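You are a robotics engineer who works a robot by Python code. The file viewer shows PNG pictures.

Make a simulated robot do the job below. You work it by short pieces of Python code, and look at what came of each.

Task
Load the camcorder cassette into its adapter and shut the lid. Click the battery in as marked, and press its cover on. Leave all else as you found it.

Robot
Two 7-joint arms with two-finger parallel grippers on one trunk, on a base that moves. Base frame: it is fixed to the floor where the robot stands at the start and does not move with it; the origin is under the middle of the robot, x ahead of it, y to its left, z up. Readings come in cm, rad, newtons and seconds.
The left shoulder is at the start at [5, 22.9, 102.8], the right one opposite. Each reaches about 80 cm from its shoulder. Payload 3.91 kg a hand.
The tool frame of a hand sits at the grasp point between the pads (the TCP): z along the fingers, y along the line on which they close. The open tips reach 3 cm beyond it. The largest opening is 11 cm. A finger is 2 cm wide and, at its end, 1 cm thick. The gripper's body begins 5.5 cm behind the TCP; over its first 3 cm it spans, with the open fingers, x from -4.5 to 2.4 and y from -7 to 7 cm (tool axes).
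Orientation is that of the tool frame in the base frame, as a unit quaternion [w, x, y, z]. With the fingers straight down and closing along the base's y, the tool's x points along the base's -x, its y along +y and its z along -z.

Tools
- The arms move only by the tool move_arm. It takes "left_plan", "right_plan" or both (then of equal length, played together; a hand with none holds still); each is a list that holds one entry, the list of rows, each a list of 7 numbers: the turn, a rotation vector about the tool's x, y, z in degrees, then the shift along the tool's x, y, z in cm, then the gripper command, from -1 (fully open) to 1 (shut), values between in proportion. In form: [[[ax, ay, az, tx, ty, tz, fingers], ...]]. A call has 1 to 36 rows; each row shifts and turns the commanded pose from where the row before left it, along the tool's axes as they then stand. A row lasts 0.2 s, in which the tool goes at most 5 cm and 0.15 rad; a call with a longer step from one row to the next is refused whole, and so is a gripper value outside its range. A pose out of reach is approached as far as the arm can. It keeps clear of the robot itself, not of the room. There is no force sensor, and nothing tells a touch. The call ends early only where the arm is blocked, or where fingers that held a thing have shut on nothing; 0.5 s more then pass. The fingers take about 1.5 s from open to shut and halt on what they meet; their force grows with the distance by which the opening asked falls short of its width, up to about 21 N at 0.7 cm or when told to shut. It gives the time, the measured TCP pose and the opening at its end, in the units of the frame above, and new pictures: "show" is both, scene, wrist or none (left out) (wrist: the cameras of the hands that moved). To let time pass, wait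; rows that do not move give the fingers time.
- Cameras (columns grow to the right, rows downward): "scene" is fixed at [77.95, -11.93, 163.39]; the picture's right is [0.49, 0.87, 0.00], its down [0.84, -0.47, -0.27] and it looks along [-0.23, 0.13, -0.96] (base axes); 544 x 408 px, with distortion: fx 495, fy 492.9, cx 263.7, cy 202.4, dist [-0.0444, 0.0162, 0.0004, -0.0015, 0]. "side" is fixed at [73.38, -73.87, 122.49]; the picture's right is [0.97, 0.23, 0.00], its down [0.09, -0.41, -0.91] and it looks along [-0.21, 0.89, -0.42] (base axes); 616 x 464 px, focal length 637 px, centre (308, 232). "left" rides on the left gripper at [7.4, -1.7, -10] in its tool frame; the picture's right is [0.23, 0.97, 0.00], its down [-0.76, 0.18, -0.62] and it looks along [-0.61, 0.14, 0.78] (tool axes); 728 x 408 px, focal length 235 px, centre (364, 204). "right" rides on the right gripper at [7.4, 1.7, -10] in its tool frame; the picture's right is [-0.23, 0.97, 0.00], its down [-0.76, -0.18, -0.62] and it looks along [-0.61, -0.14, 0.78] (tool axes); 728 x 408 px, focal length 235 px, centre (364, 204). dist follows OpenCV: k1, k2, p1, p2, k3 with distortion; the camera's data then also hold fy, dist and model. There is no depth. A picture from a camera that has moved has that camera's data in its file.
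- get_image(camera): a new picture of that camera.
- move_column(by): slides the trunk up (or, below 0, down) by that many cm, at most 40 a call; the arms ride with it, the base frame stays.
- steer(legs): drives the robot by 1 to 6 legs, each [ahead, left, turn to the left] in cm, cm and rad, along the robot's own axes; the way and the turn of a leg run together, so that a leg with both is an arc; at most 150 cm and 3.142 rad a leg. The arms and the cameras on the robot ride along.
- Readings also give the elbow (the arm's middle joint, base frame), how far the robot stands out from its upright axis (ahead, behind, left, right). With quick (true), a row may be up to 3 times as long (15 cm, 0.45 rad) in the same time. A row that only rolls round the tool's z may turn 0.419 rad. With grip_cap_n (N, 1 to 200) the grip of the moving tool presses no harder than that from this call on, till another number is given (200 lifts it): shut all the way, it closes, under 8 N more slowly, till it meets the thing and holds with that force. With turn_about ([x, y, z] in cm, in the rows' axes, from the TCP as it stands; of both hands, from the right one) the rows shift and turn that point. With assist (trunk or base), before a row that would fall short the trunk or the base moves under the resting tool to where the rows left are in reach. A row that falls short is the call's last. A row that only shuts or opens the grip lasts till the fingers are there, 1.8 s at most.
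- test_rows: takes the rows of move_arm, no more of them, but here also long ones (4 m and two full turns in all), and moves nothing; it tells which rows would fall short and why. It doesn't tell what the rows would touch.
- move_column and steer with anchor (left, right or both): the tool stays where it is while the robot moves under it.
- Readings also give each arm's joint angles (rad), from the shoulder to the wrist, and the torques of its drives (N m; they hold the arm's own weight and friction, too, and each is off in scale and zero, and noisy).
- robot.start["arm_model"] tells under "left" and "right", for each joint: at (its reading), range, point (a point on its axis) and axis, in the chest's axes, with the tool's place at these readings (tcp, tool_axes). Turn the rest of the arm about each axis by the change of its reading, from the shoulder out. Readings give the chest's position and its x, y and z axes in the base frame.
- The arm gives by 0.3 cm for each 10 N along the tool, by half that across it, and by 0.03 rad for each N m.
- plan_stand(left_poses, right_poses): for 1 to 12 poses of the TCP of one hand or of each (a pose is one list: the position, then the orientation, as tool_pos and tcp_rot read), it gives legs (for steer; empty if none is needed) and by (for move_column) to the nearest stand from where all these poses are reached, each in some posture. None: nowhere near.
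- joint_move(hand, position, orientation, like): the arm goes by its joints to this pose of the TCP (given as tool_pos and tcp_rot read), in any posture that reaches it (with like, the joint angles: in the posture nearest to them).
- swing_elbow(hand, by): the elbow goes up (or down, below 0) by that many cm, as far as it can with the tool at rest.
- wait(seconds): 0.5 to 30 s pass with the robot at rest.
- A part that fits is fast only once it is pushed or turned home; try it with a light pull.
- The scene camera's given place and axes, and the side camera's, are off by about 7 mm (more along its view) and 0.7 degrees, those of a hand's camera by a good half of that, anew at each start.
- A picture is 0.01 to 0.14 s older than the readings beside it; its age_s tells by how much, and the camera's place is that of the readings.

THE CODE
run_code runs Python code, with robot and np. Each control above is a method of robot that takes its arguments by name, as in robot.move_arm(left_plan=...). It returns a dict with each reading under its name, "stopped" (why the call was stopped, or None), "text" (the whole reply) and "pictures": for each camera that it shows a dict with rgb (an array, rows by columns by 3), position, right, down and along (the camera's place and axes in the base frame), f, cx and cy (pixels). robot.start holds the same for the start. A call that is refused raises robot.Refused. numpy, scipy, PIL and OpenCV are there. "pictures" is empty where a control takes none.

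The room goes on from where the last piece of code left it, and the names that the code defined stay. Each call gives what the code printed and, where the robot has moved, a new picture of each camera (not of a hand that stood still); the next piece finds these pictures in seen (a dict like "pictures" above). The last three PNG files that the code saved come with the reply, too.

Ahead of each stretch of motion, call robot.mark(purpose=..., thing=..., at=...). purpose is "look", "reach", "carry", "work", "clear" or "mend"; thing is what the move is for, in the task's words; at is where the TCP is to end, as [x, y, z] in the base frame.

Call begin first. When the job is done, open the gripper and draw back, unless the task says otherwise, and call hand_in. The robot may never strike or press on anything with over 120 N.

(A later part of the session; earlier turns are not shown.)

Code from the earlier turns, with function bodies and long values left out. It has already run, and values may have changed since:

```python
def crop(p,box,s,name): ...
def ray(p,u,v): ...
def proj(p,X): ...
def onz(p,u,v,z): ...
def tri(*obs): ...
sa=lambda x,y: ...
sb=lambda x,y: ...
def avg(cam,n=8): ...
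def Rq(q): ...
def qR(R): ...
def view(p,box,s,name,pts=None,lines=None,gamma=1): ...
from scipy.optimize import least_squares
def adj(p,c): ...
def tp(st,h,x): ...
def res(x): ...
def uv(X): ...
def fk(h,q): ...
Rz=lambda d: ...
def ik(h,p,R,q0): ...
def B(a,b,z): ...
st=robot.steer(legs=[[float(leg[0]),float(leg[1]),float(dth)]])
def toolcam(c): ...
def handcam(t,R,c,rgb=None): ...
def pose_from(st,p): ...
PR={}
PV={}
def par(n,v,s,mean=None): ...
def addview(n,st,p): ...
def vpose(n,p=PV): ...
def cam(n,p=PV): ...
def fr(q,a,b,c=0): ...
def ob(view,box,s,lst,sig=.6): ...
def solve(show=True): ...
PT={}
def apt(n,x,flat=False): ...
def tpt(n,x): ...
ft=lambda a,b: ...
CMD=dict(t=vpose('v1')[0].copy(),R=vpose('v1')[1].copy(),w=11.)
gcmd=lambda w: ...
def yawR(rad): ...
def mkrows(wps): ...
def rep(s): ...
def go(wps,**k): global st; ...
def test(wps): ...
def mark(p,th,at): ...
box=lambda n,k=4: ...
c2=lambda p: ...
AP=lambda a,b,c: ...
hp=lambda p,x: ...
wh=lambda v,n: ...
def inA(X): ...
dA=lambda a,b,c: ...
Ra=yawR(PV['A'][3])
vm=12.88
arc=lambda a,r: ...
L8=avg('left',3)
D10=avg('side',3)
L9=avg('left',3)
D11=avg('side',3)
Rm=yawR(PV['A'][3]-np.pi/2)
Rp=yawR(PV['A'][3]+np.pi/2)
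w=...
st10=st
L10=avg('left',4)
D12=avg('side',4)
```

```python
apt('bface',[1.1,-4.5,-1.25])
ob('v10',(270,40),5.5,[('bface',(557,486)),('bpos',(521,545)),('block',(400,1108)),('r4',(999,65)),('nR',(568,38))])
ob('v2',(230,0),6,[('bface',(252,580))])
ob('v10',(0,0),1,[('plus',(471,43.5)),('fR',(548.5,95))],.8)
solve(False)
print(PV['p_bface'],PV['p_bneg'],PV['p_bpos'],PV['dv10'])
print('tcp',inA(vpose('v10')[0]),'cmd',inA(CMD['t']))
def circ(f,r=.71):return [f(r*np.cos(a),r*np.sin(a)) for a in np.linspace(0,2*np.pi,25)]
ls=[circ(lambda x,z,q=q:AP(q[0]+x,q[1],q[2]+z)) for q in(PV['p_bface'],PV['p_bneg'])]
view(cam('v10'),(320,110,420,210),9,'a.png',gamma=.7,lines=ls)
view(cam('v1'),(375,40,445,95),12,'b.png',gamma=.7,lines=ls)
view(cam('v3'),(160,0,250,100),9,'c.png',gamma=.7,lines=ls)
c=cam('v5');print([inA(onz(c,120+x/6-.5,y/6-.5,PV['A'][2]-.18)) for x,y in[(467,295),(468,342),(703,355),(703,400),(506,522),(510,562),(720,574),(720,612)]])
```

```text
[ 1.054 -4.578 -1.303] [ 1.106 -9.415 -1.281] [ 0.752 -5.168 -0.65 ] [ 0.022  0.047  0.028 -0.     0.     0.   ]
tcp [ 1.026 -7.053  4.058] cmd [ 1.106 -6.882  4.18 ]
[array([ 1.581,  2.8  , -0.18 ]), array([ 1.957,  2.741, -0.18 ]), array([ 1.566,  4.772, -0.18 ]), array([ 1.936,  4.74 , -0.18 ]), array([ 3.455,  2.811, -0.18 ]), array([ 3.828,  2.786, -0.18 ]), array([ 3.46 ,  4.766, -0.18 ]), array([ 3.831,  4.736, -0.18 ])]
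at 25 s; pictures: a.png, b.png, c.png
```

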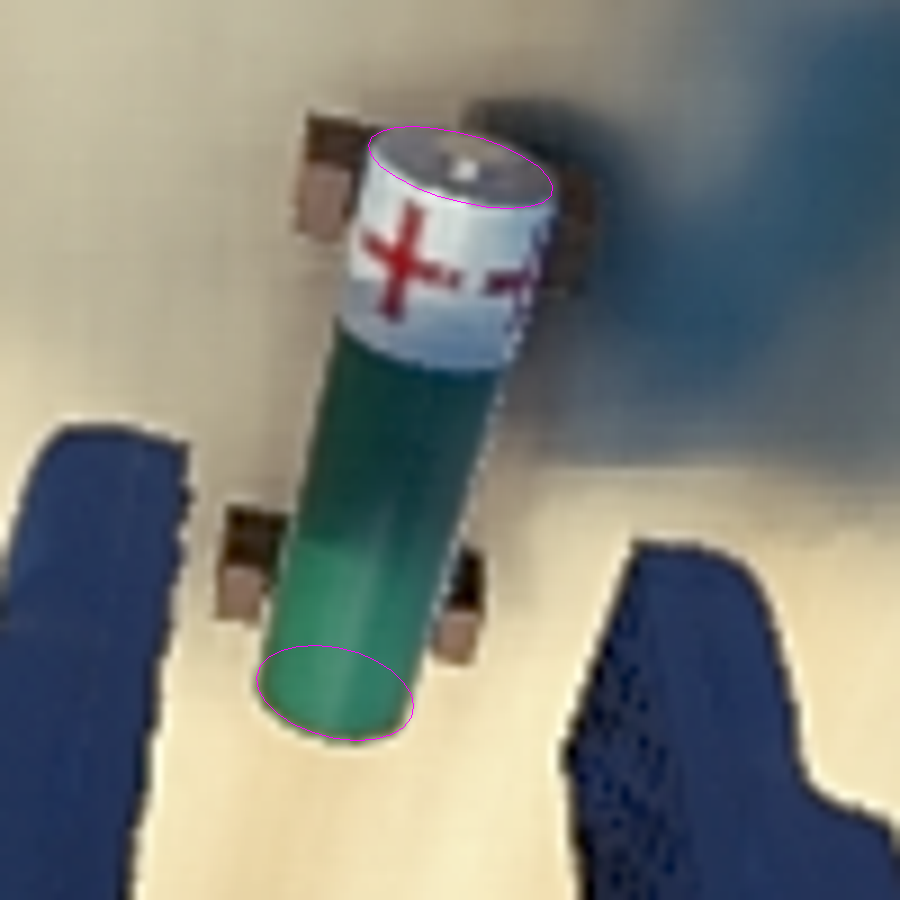

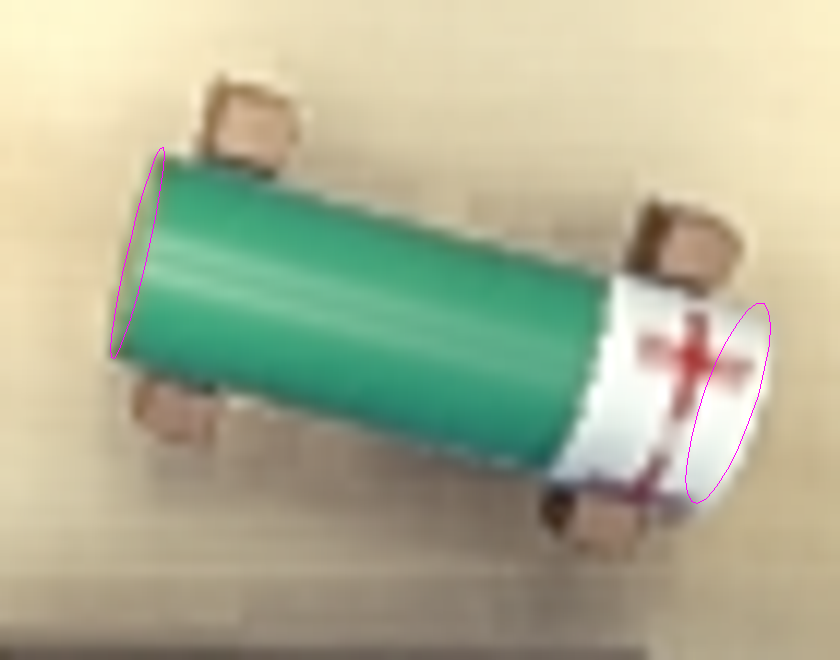

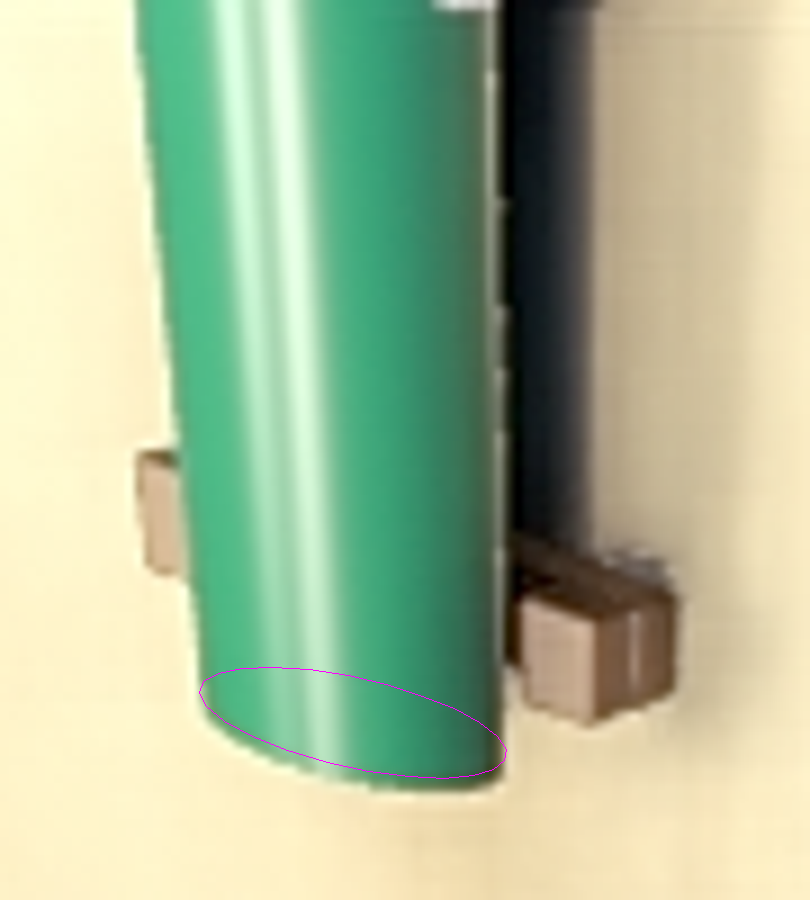

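```python
go([(CMD['t']+dA(.055,.07,-2.57),Rz(.4)@CMD['R'],2.4,.9),(None,None,0,1)],grip_cap_n=12)
st11=st;L11=avg('left',3)
if 1.1<st['left_grip_width']<1.6:
    mark('carry','battery',AP(2.69,3.8,3.1))
    go([(CMD['t']+[0,0,2],None,None,1)])
st12=st;L12=avg('left',4);D13=avg('side',4);addview('v12',st12,L12)
view(L11,(310,110,420,220),8,'a.png',gamma=.7)
view(L12,(310,110,420,220),8,'b.png',gamma=.7)
view(D13,(370,280,450,350),12,'c.png',gamma=.7)
```

```text
4 rows
stopped None t 26.5 pos [71.28, -7.35, 83.15] err [-0.04 -0.21 -0.14] rot err deg [ 0.03  0.16 -0.17] grip 1.34
 q [1.433, 0.932, -1.424, 2.124, 1.522, -1.646, -0.377] tau [10.95, -0.12, 5.27, 1.8, 0.12, -0.31, -0.01] chest [28.82, -11.5, 102.53]
2 rows
stopped None t 27.3 pos [71.38, -7.32, 85.2] err [ 0.06 -0.18 -0.09] rot err deg [0.09 0.06 0.15] grip 1.31
 q [1.468, 0.927, -1.393, 2.121, 1.569, -1.686, -0.365] tau [11.8, -0.78, 5.36, 1.04, 0.14, -0.34, 0.06] chest [28.81, -11.49, 102.53]
at 27 s; pictures: scene, left, side, a.png, b.png, c.png
```

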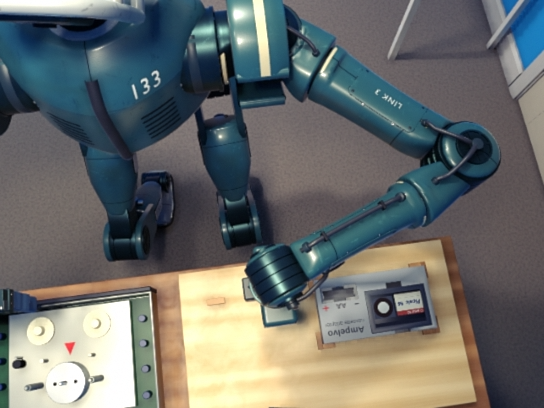

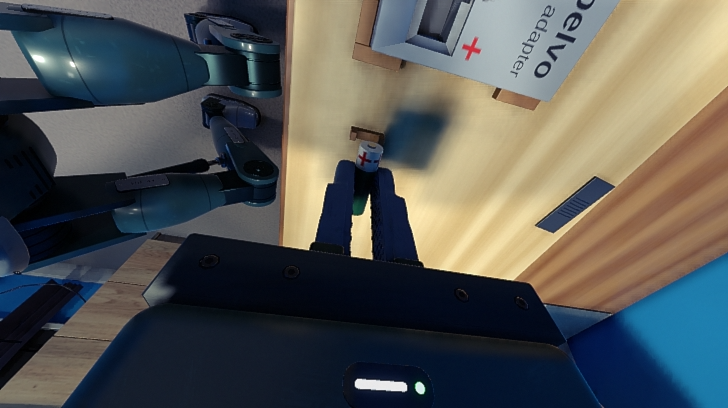

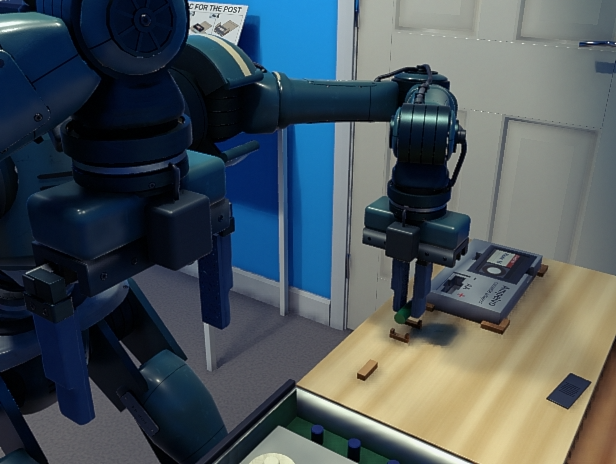

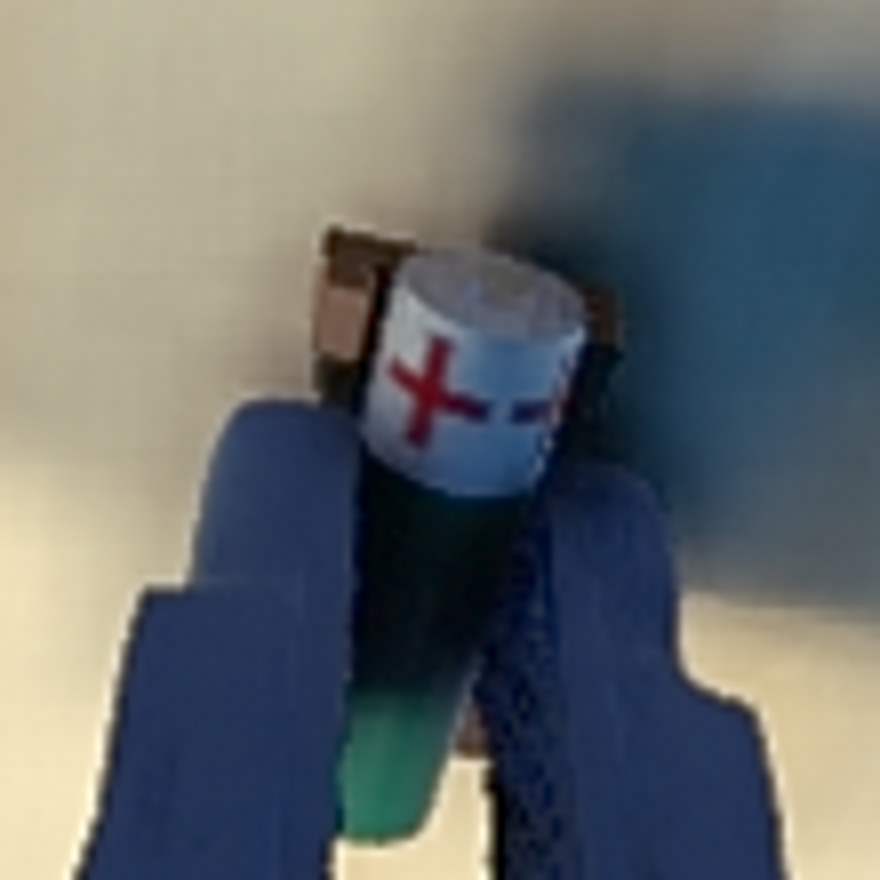

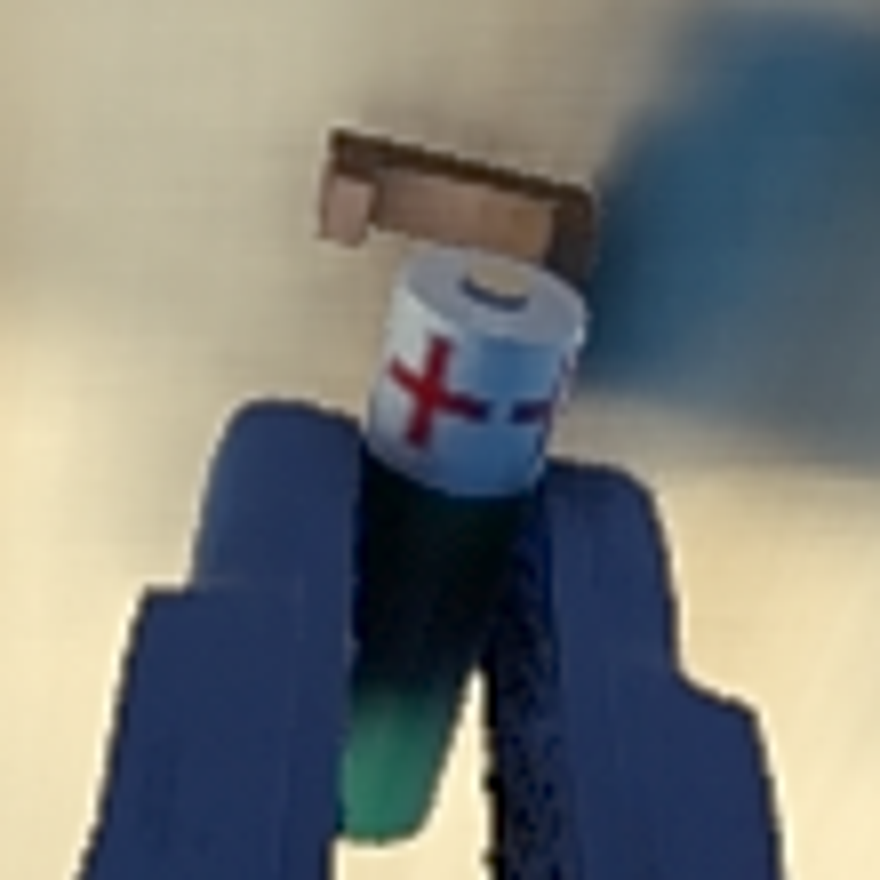

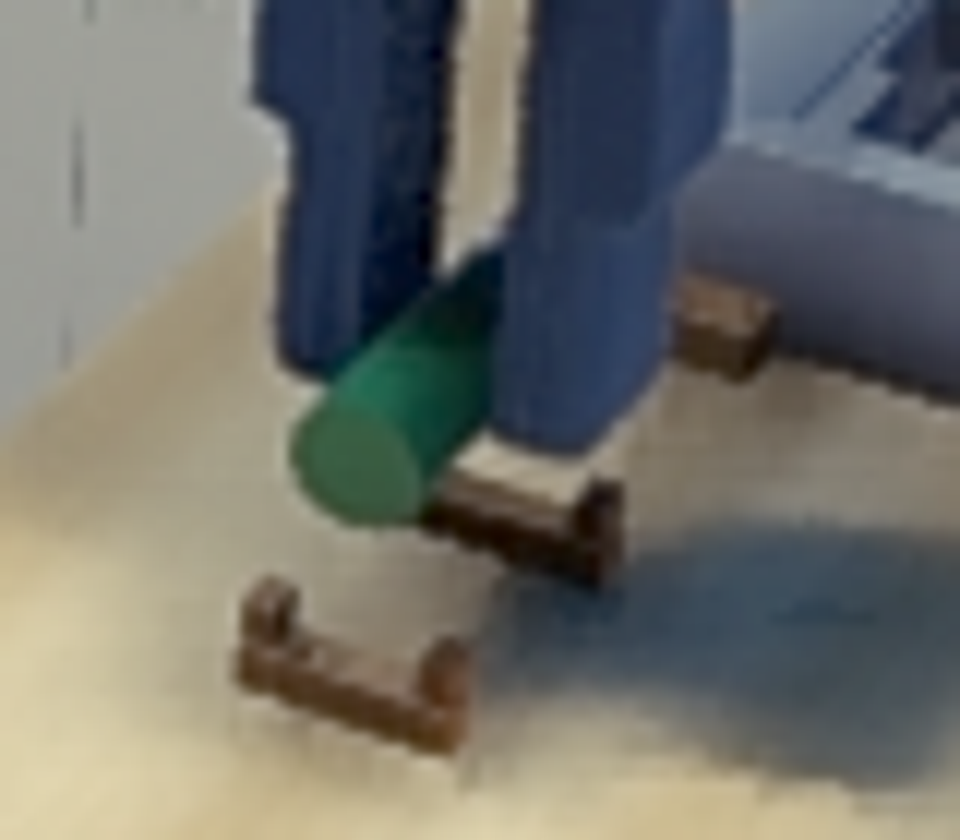

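```python
a3=PV['A'][3]
w=[(AP(1.4,-5,5.4),yawR(a3-np.pi/2+.44),None,2),(AP(2.2,0,5.8),yawR(a3+.18),None,2),(AP(2.7,3.6,5.2),yawR(a3+np.pi/2-.22),None,2),(AP(2.7,3.88,4.5),Rp,None,1)]
test(w);go(w)
st13=st;L13=avg('left',4);D14=avg('side',4);addview('v13',st13,L13);c=cam('v13')
view(c,(260,80,460,240),7,'a.png',gamma=.6)
view(c,(260,80,460,240),7,'b.png',gamma=.6,lines=[box('w'),box('r')])
view(D14,(420,250,500,320),12,'c.png',gamma=.7)
```

```text
every row is in reach
22 rows
stopped None t 32.2 pos [76.64, 2.2, 86.21] err [ 0.01 -0.07  0.03] rot err deg [-0.03  0.25  0.13] grip 1.31
 q [1.489, 1.203, -1.398, 2.039, 1.59, -1.67, 2.416] tau [9.58, -0.11, 5.48, 1.45, -0.05, -0.19, 0.0] chest [28.64, -11.42, 102.74]
at 32 s; pictures: scene, left, side, a.png, b.png, c.png
```

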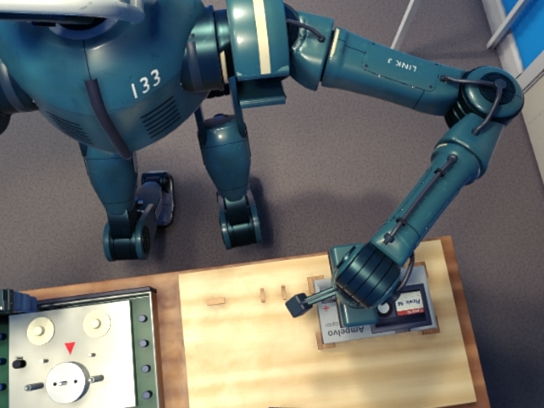

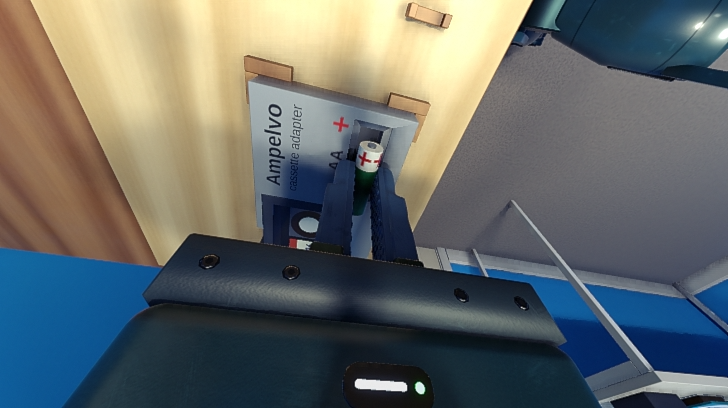

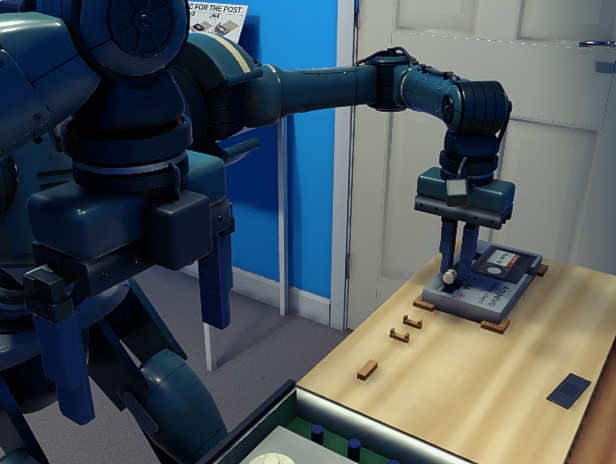

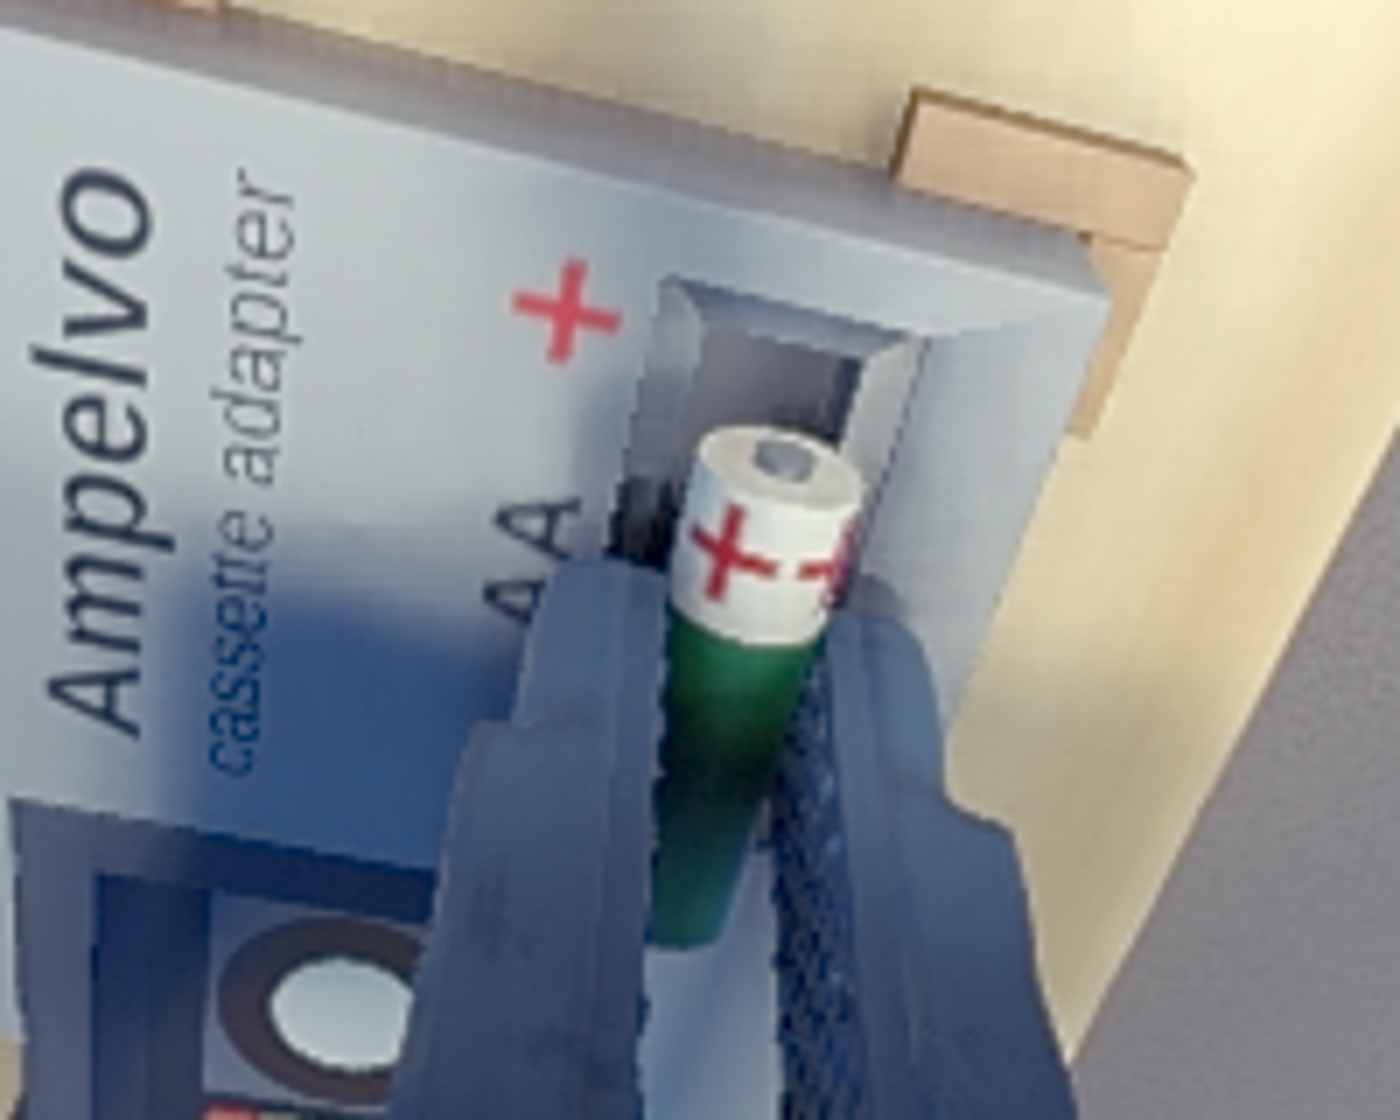

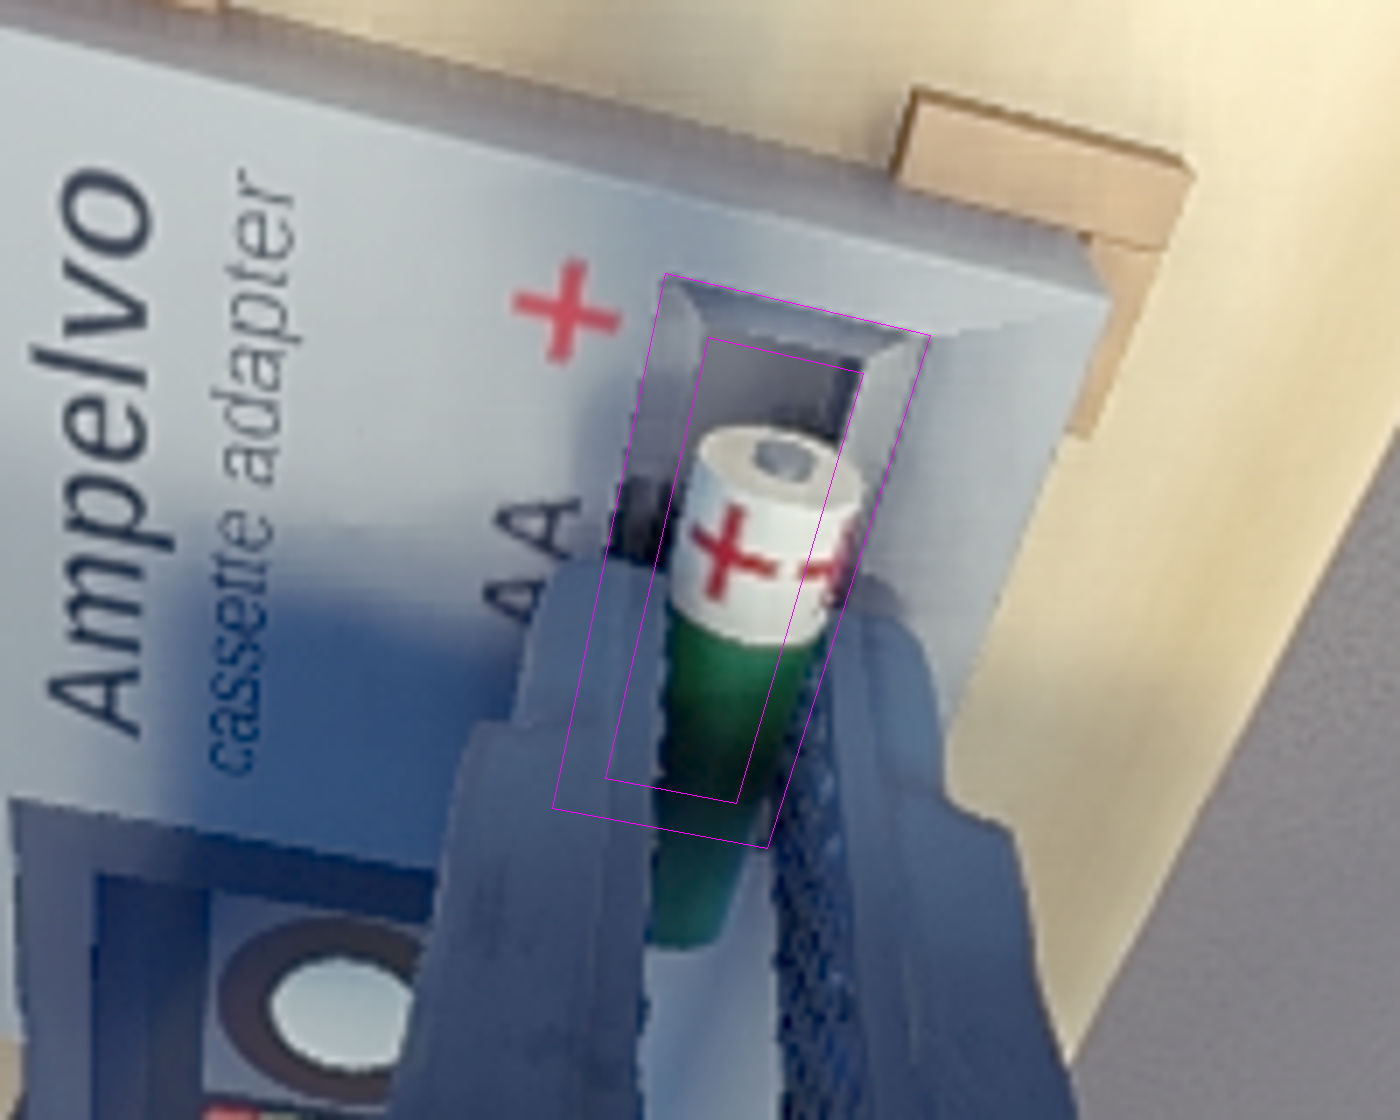

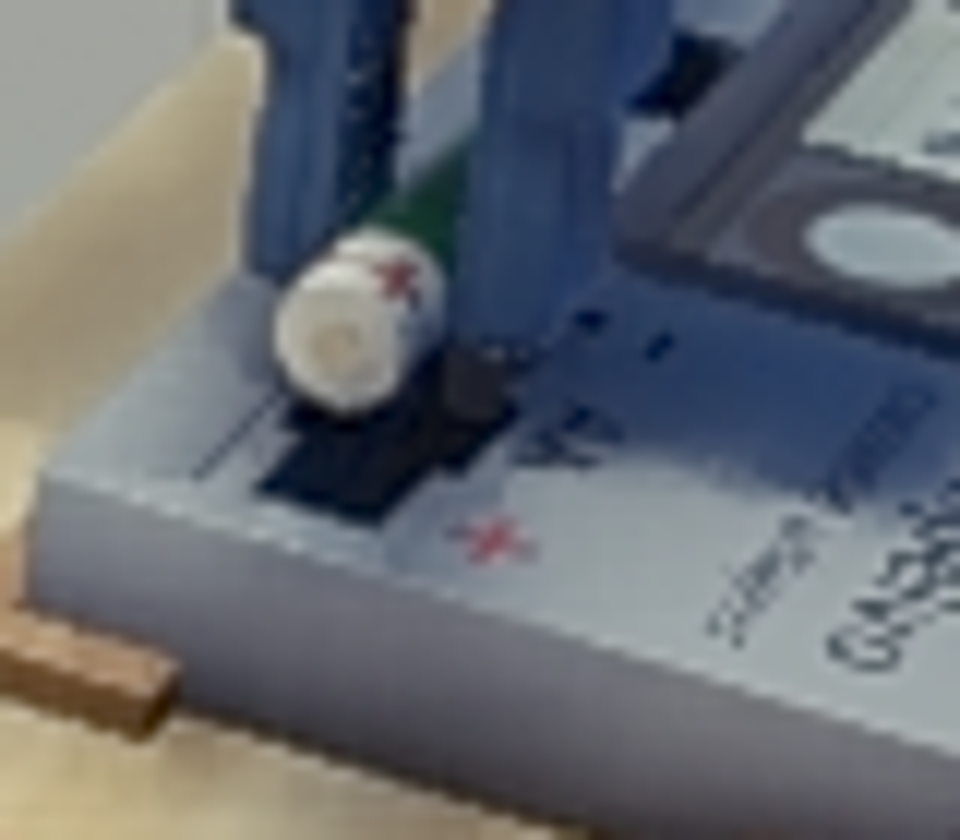

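```python
par('HB',[2.4,0,2.78],[.3,.05,.1])
PT['hbat']=lambda p:p['HB']
ob('T',(260,80),7,[('hbat',(780,467))],.4)
ob('D',(420,250),12,[(wh('v13','hbat'),(338,340))],.5)
ob('D',(370,280),12,[(lambda p:vpose('v12',p)[0]+vpose('v12',p)[1]@(p['HB']-[4.88,0,0]),(358,462))],.5)
addview('v11',st11,L11);ob('v11',(310,110),8,[('bface',(491,294))],.5)
ob('v13',(260,80),7,[('r4',(664,271)),('r1',(931,336)),('w4',(703,324)),('w1',(866,361)),('plus',(566,311)),('nR',(1114,301))],.4)
ob('v13',(0,0),1,[('fR',(249,80.5))],.8)
PR['ledge']=(np.array([-.15,-.15]),np.array([.06,.06]))
solve(False)
for k in['cL','A','rec','well','ledge','HB','dv13','K','Kdim','Adim']:print(k,PV[k])
t,R=vpose('v13')
print('face',inA(t+R@PV['HB']),'neg',inA(t+R@(PV['HB']-[4.88,0,0])),'tcp',inA(t),'cmd',inA(CMD['t']))
ls=[circ(lambda y,z,d=d:t+R@(PV['HB']+[d,y,z]),r) for d,r in((0,.71),(-4.88,.71),(.12,.25))]
view(cam('v13'),(330,105,410,225),10,'a.png',gamma=.6,lines=ls+[box('w'),box('r')])
```

```text
cL [ 0.661 -0.124 -0.144 -0.002 -0.    -0.003]
A [72.698 -0.378 81.691 -0.371]
rec [1.484 3.952 0.693 6.748]
well [1.966 3.478 1.171 6.315]
ledge [-0.168 -0.282]
HB [ 2.37  -0.011  2.755]
dv13 [-0.009  0.003 -0.034  0.    -0.     0.   ]
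K [ 89.077 -14.617  79.382  -0.545]
Kdim [1.169 2.971]
Adim [10.219 18.532  2.5  ]
face [2.741 1.464 1.745] neg [2.732 6.344 1.737] tcp [2.734 3.838 4.496] cmd [2.707 3.894 4.491]
at 32 s; pictures: a.png
```

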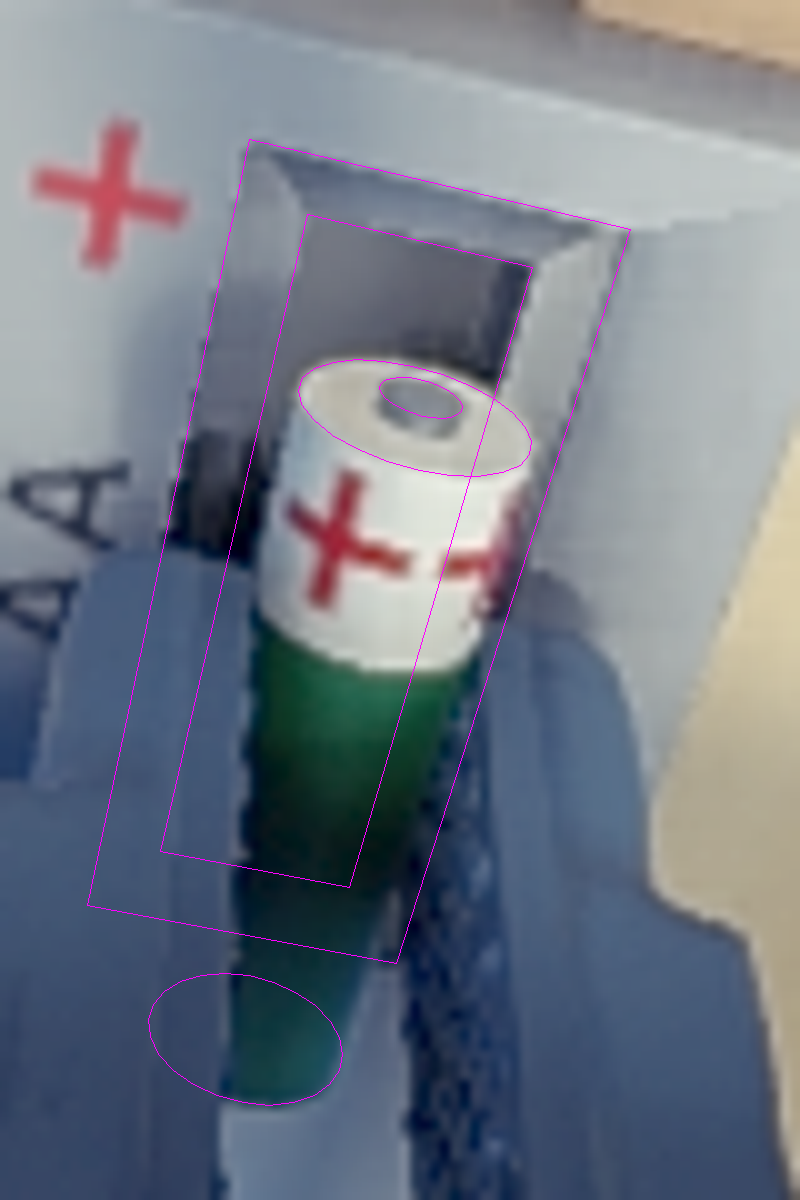

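```python
t0=CMD['t'].copy()
go([(t0+dA(-.015,-.12,-.7),None,None,.5),(t0+dA(-.015,-.12,-1.42),None,None,.4)])
st14=st;L14=avg('left',4);D15=avg('side',4);addview('v14',st14,L14);c=cam('v14')
view(c,(260,80,460,240),7,'a.png',gamma=.6)
view(D15,(420,250,500,320),12,'c.png',gamma=.7)
```

```text
4 rows
stopped None t 33.3 pos [76.49, 2.01, 84.69] err [-0.09 -0.15 -0.07] rot err deg [-0.06  0.09 -0.03] grip 1.31
 q [1.459, 1.204, -1.41, 2.046, 1.564, -1.641, 2.416] tau [9.81, 0.63, 5.36, 1.61, 0.05, -0.19, 0.06] chest [28.64, -11.41, 102.74]
at 33 s; pictures: scene, left, side, a.png, c.png
```

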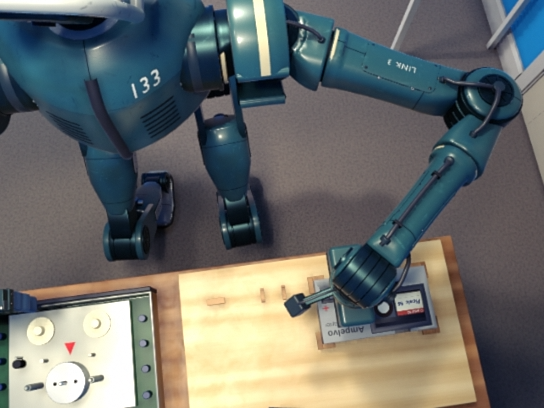

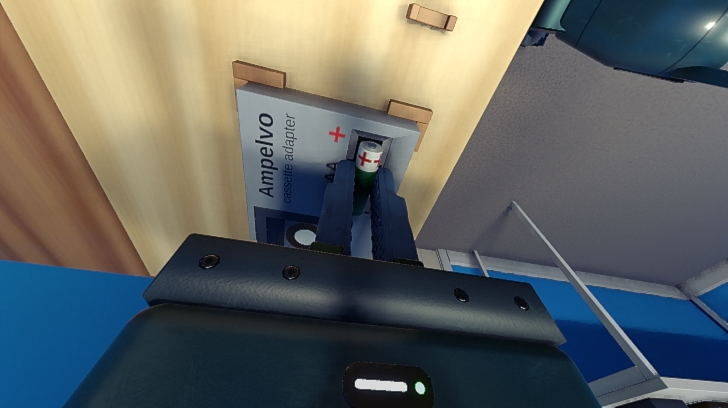

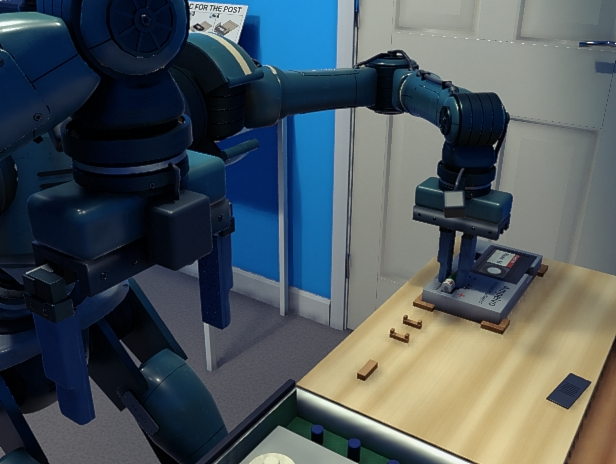

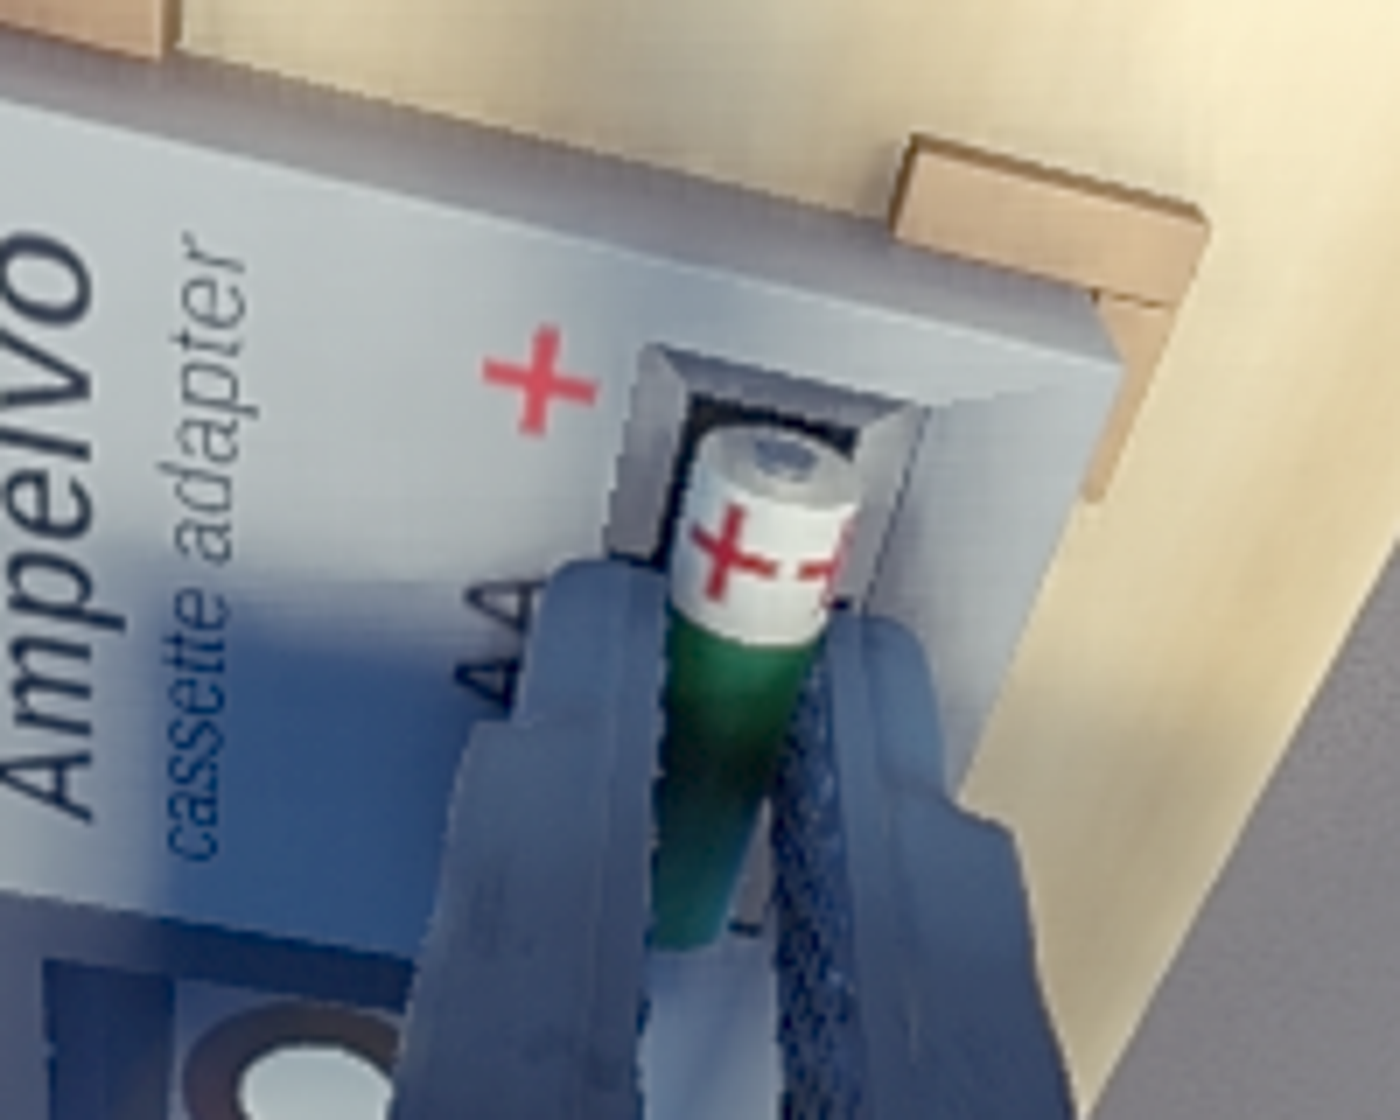

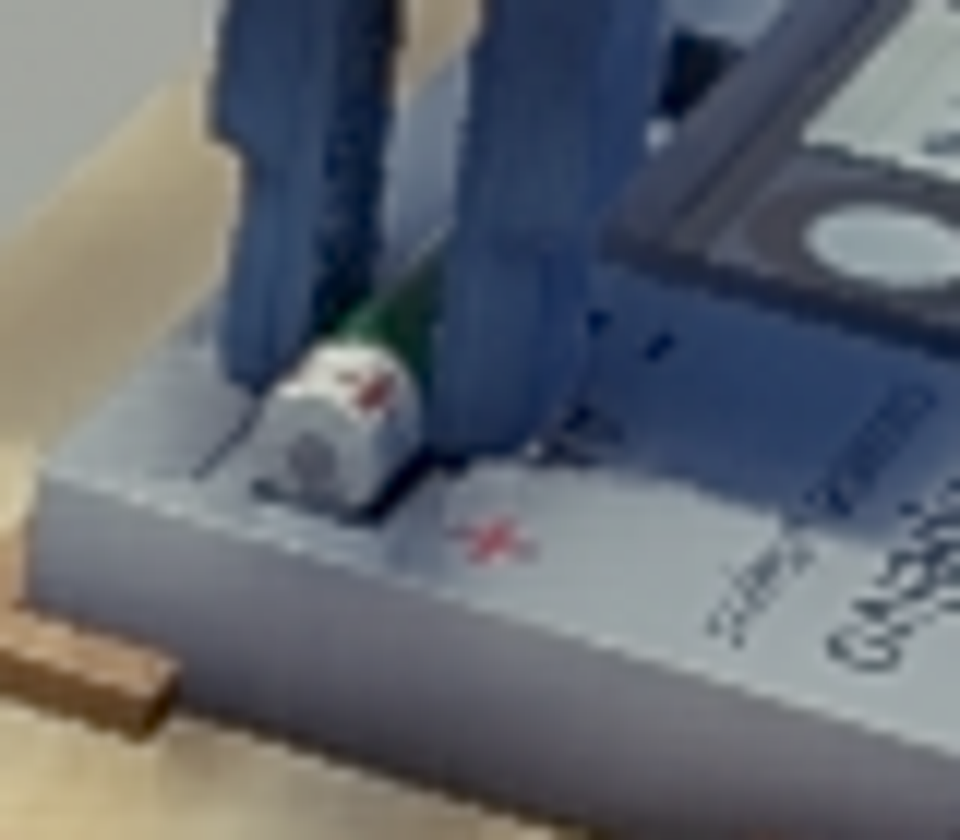

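```python
def locate(n,box_,s,lst):
    # refine one view's hand pose only
    k='d'+n;X=np.array([PT[a](PV) for a,_ in lst]);uv_=np.array([np.array(b)/s+box_-.5 for _,b in lst])
    def f(d):
        p=dict(PV);p[k]=d;return np.r_[((proj(cam(n,p),X)-uv_)/.4).ravel(),d/PR[k][1]]
    o=least_squares(f,np.zeros(6));PV[k]=o.x;print(n,'d',o.x,'rms',np.sqrt(np.mean(o.fun**2)).round(2),'tcp',inA(vpose(n)[0]),'cmd',inA(CMD['t']))
locate('v14',(260,80),7,[('r4',(646,341)),('r1',(931,408)),('w4',(690,392)),('w1',(861,431)),('plus',(540,381)),('nR',(1128,372))])
t,R=vpose('v14');f_=inA(t+R@PV['HB']);print(f_,inA(t+R@(PV['HB']-[4.88,0,0])))
if abs(f_[0]-2.72)<.1 and 1.27<f_[1]<1.42:
    mark('clear','battery',CMD['t']+[0,0,1.2])
    go([(None,None,2.0,1),(CMD['t']+[0,0,1.2],None,None,1.2)])
    st15=st;L15=avg('left',4);D16=avg('side',4);addview('v15',st15,L15);c=cam('v15')
    view(c,(260,80,460,240),7,'a.png',gamma=.6)
    view(D16,(420,250,500,320),12,'c.png',gamma=.7)
```

```text
v14 d [ 0.022  0.069  0.058  0.    -0.     0.   ] rms 0.65 tcp [2.632 3.736 3.056] cmd [2.692 3.774 3.071]
[2.638 1.362 0.305] [2.641 6.242 0.297]
2 rows
stopped None t 34.6 pos [76.52, 2.09, 86.06] err [-0.06 -0.07  0.1 ] rot err deg [-0.06  0.09 -0.03] grip 2.01
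 q [1.482, 1.203, -1.391, 2.046, 1.588, -1.67, 2.419] tau [9.28, 0.29, 5.34, 1.13, 0.05, -0.2, -0.05] chest [28.64, -11.42, 102.74]
at 35 s; pictures: scene, left, side, a.png, c.png
```

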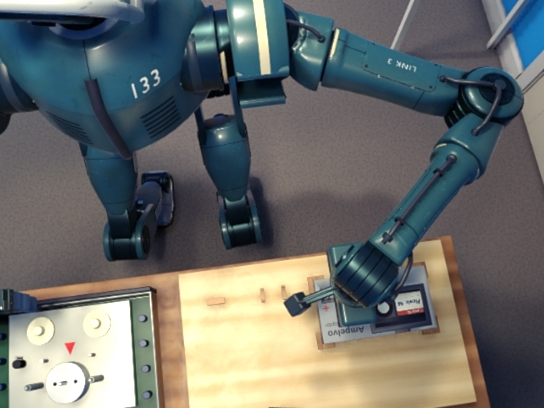

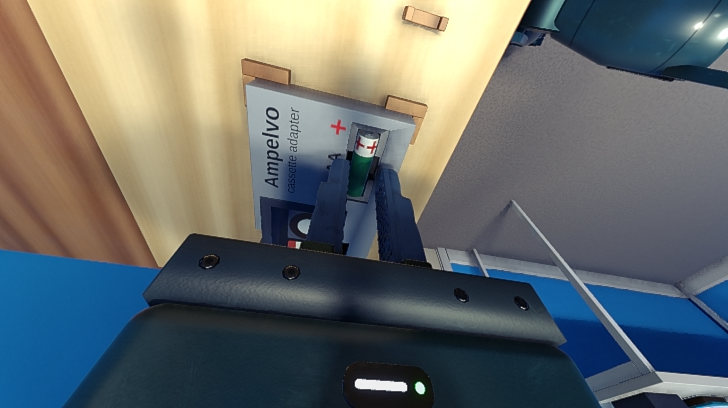

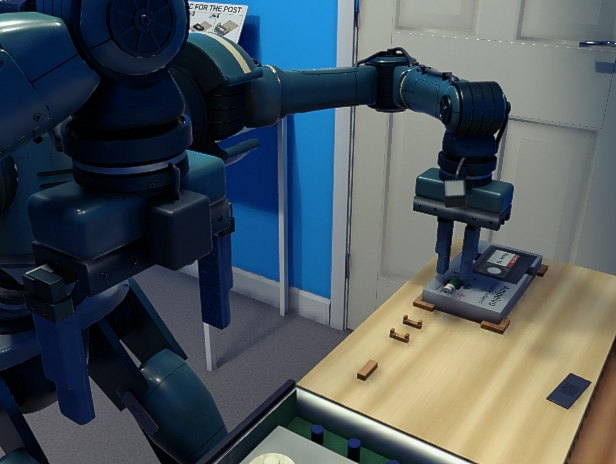

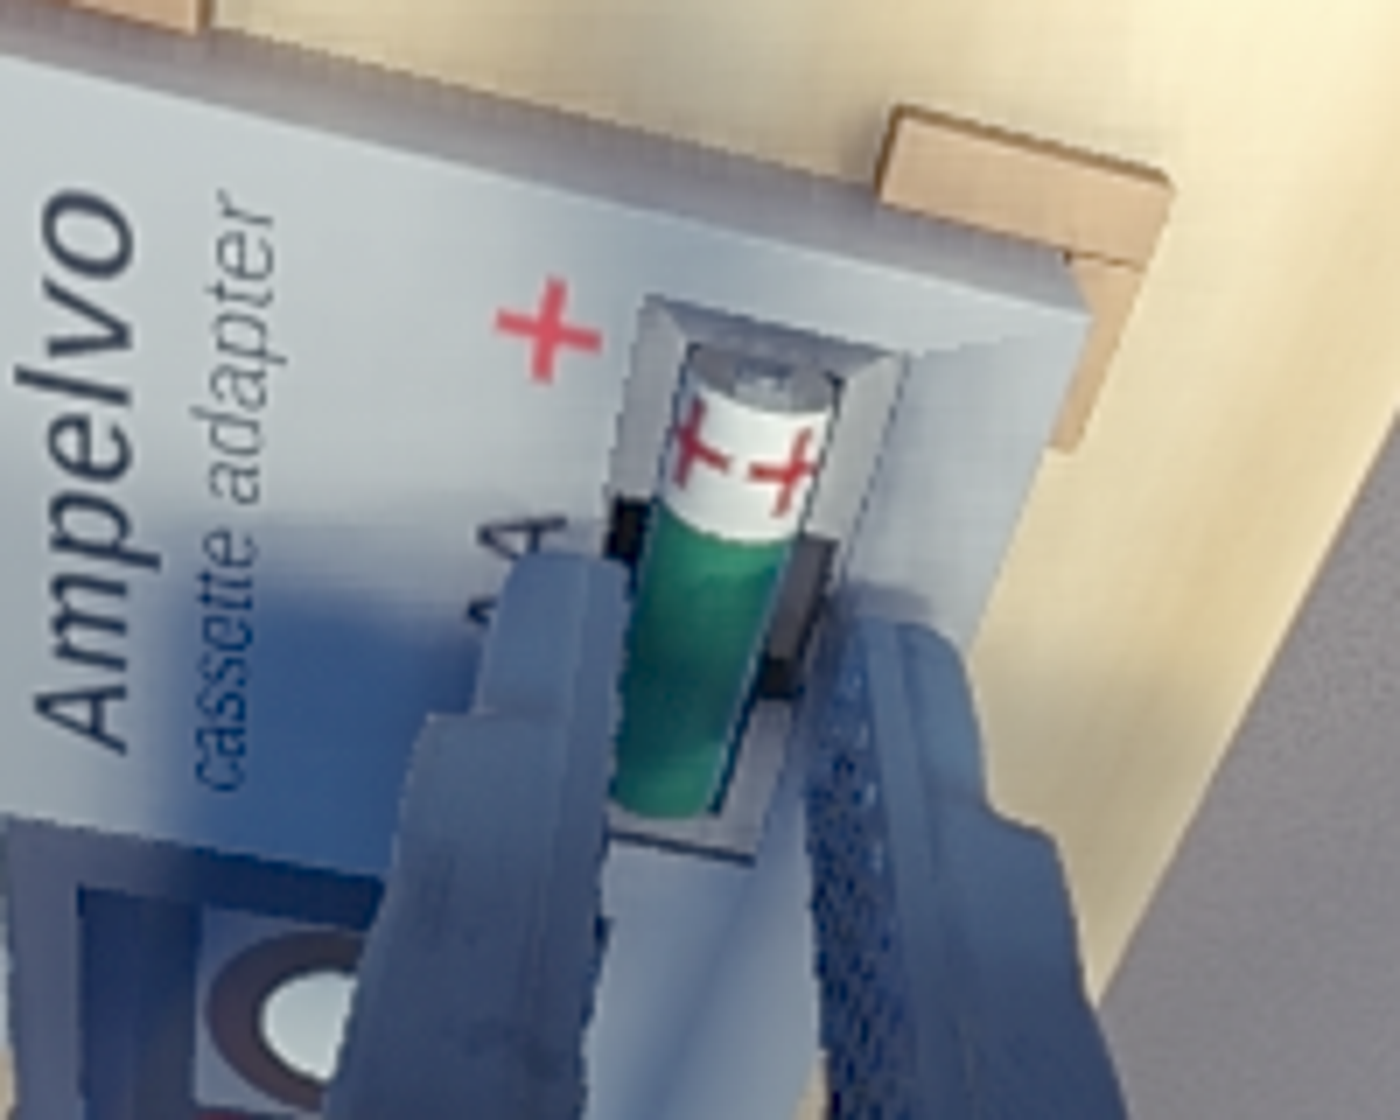

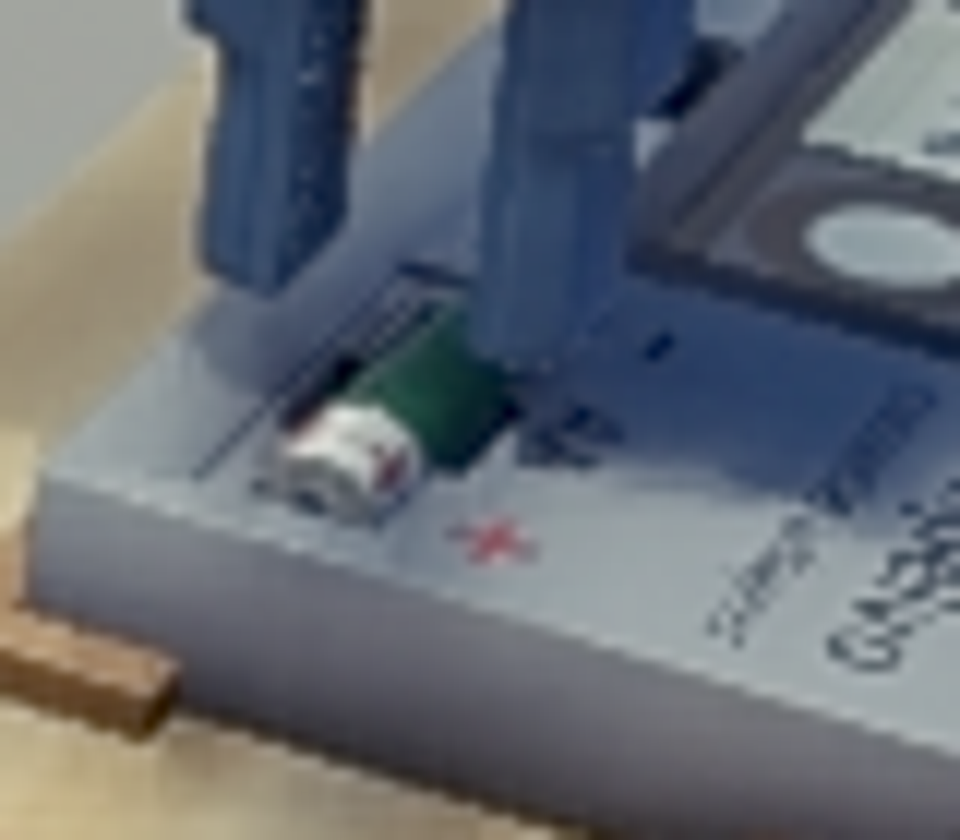

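```python
locate('v15',(260,80),7,[('r4',(644,292)),('r1',(911,355)),('r2',(755,863)),('plus',(548,331)),('nR',(1096,319))])
Dc=adj(D16,PV['cD']);c=cam('v15')
def bat(zp,zn,u=2.72):return [circ(lambda x,z:AP(u+x,1.34,zp+z)),circ(lambda x,z:AP(u+x,6.24,zn+z))]
view(c,(330,110,410,210),11,'a.png',gamma=.6,lines=bat(-.35,-.6))
view(Dc,(430,260,480,300),22,'b.png',gamma=.6,lines=bat(-.35,-.6))
c5=cam('v5');print('floor',[inA(onz(c5,120+440/6-.5,452/6-.5,PV['A'][2]+z)) for z in(-1.7,-1.9,-2.1)])
print('plate',[inA(onz(c5,120+x/6-.5,y/6-.5,PV['A'][2]+z)) for x,y,z in((318,333,-.5),(332,432,-.5),(385,325,-1.3),(398,420,-1.3))])
```

```text
v15 d [-0.054  0.018  0.041  0.     0.    -0.   ] rms 0.53 tcp [2.601 3.677 4.353] cmd [2.692 3.774 4.271]
floor [array([ 3.457,  1.421, -1.7  ]), array([ 3.521,  1.303, -1.9  ]), array([ 3.586,  1.186, -2.1  ])]
plate [array([ 2.295,  1.244, -0.5  ]), array([ 3.132,  1.168, -0.5  ]), array([ 2.288,  1.366, -1.3  ]), array([ 3.123,  1.309, -1.3  ])]
at 35 s; pictures: a.png, b.png
```

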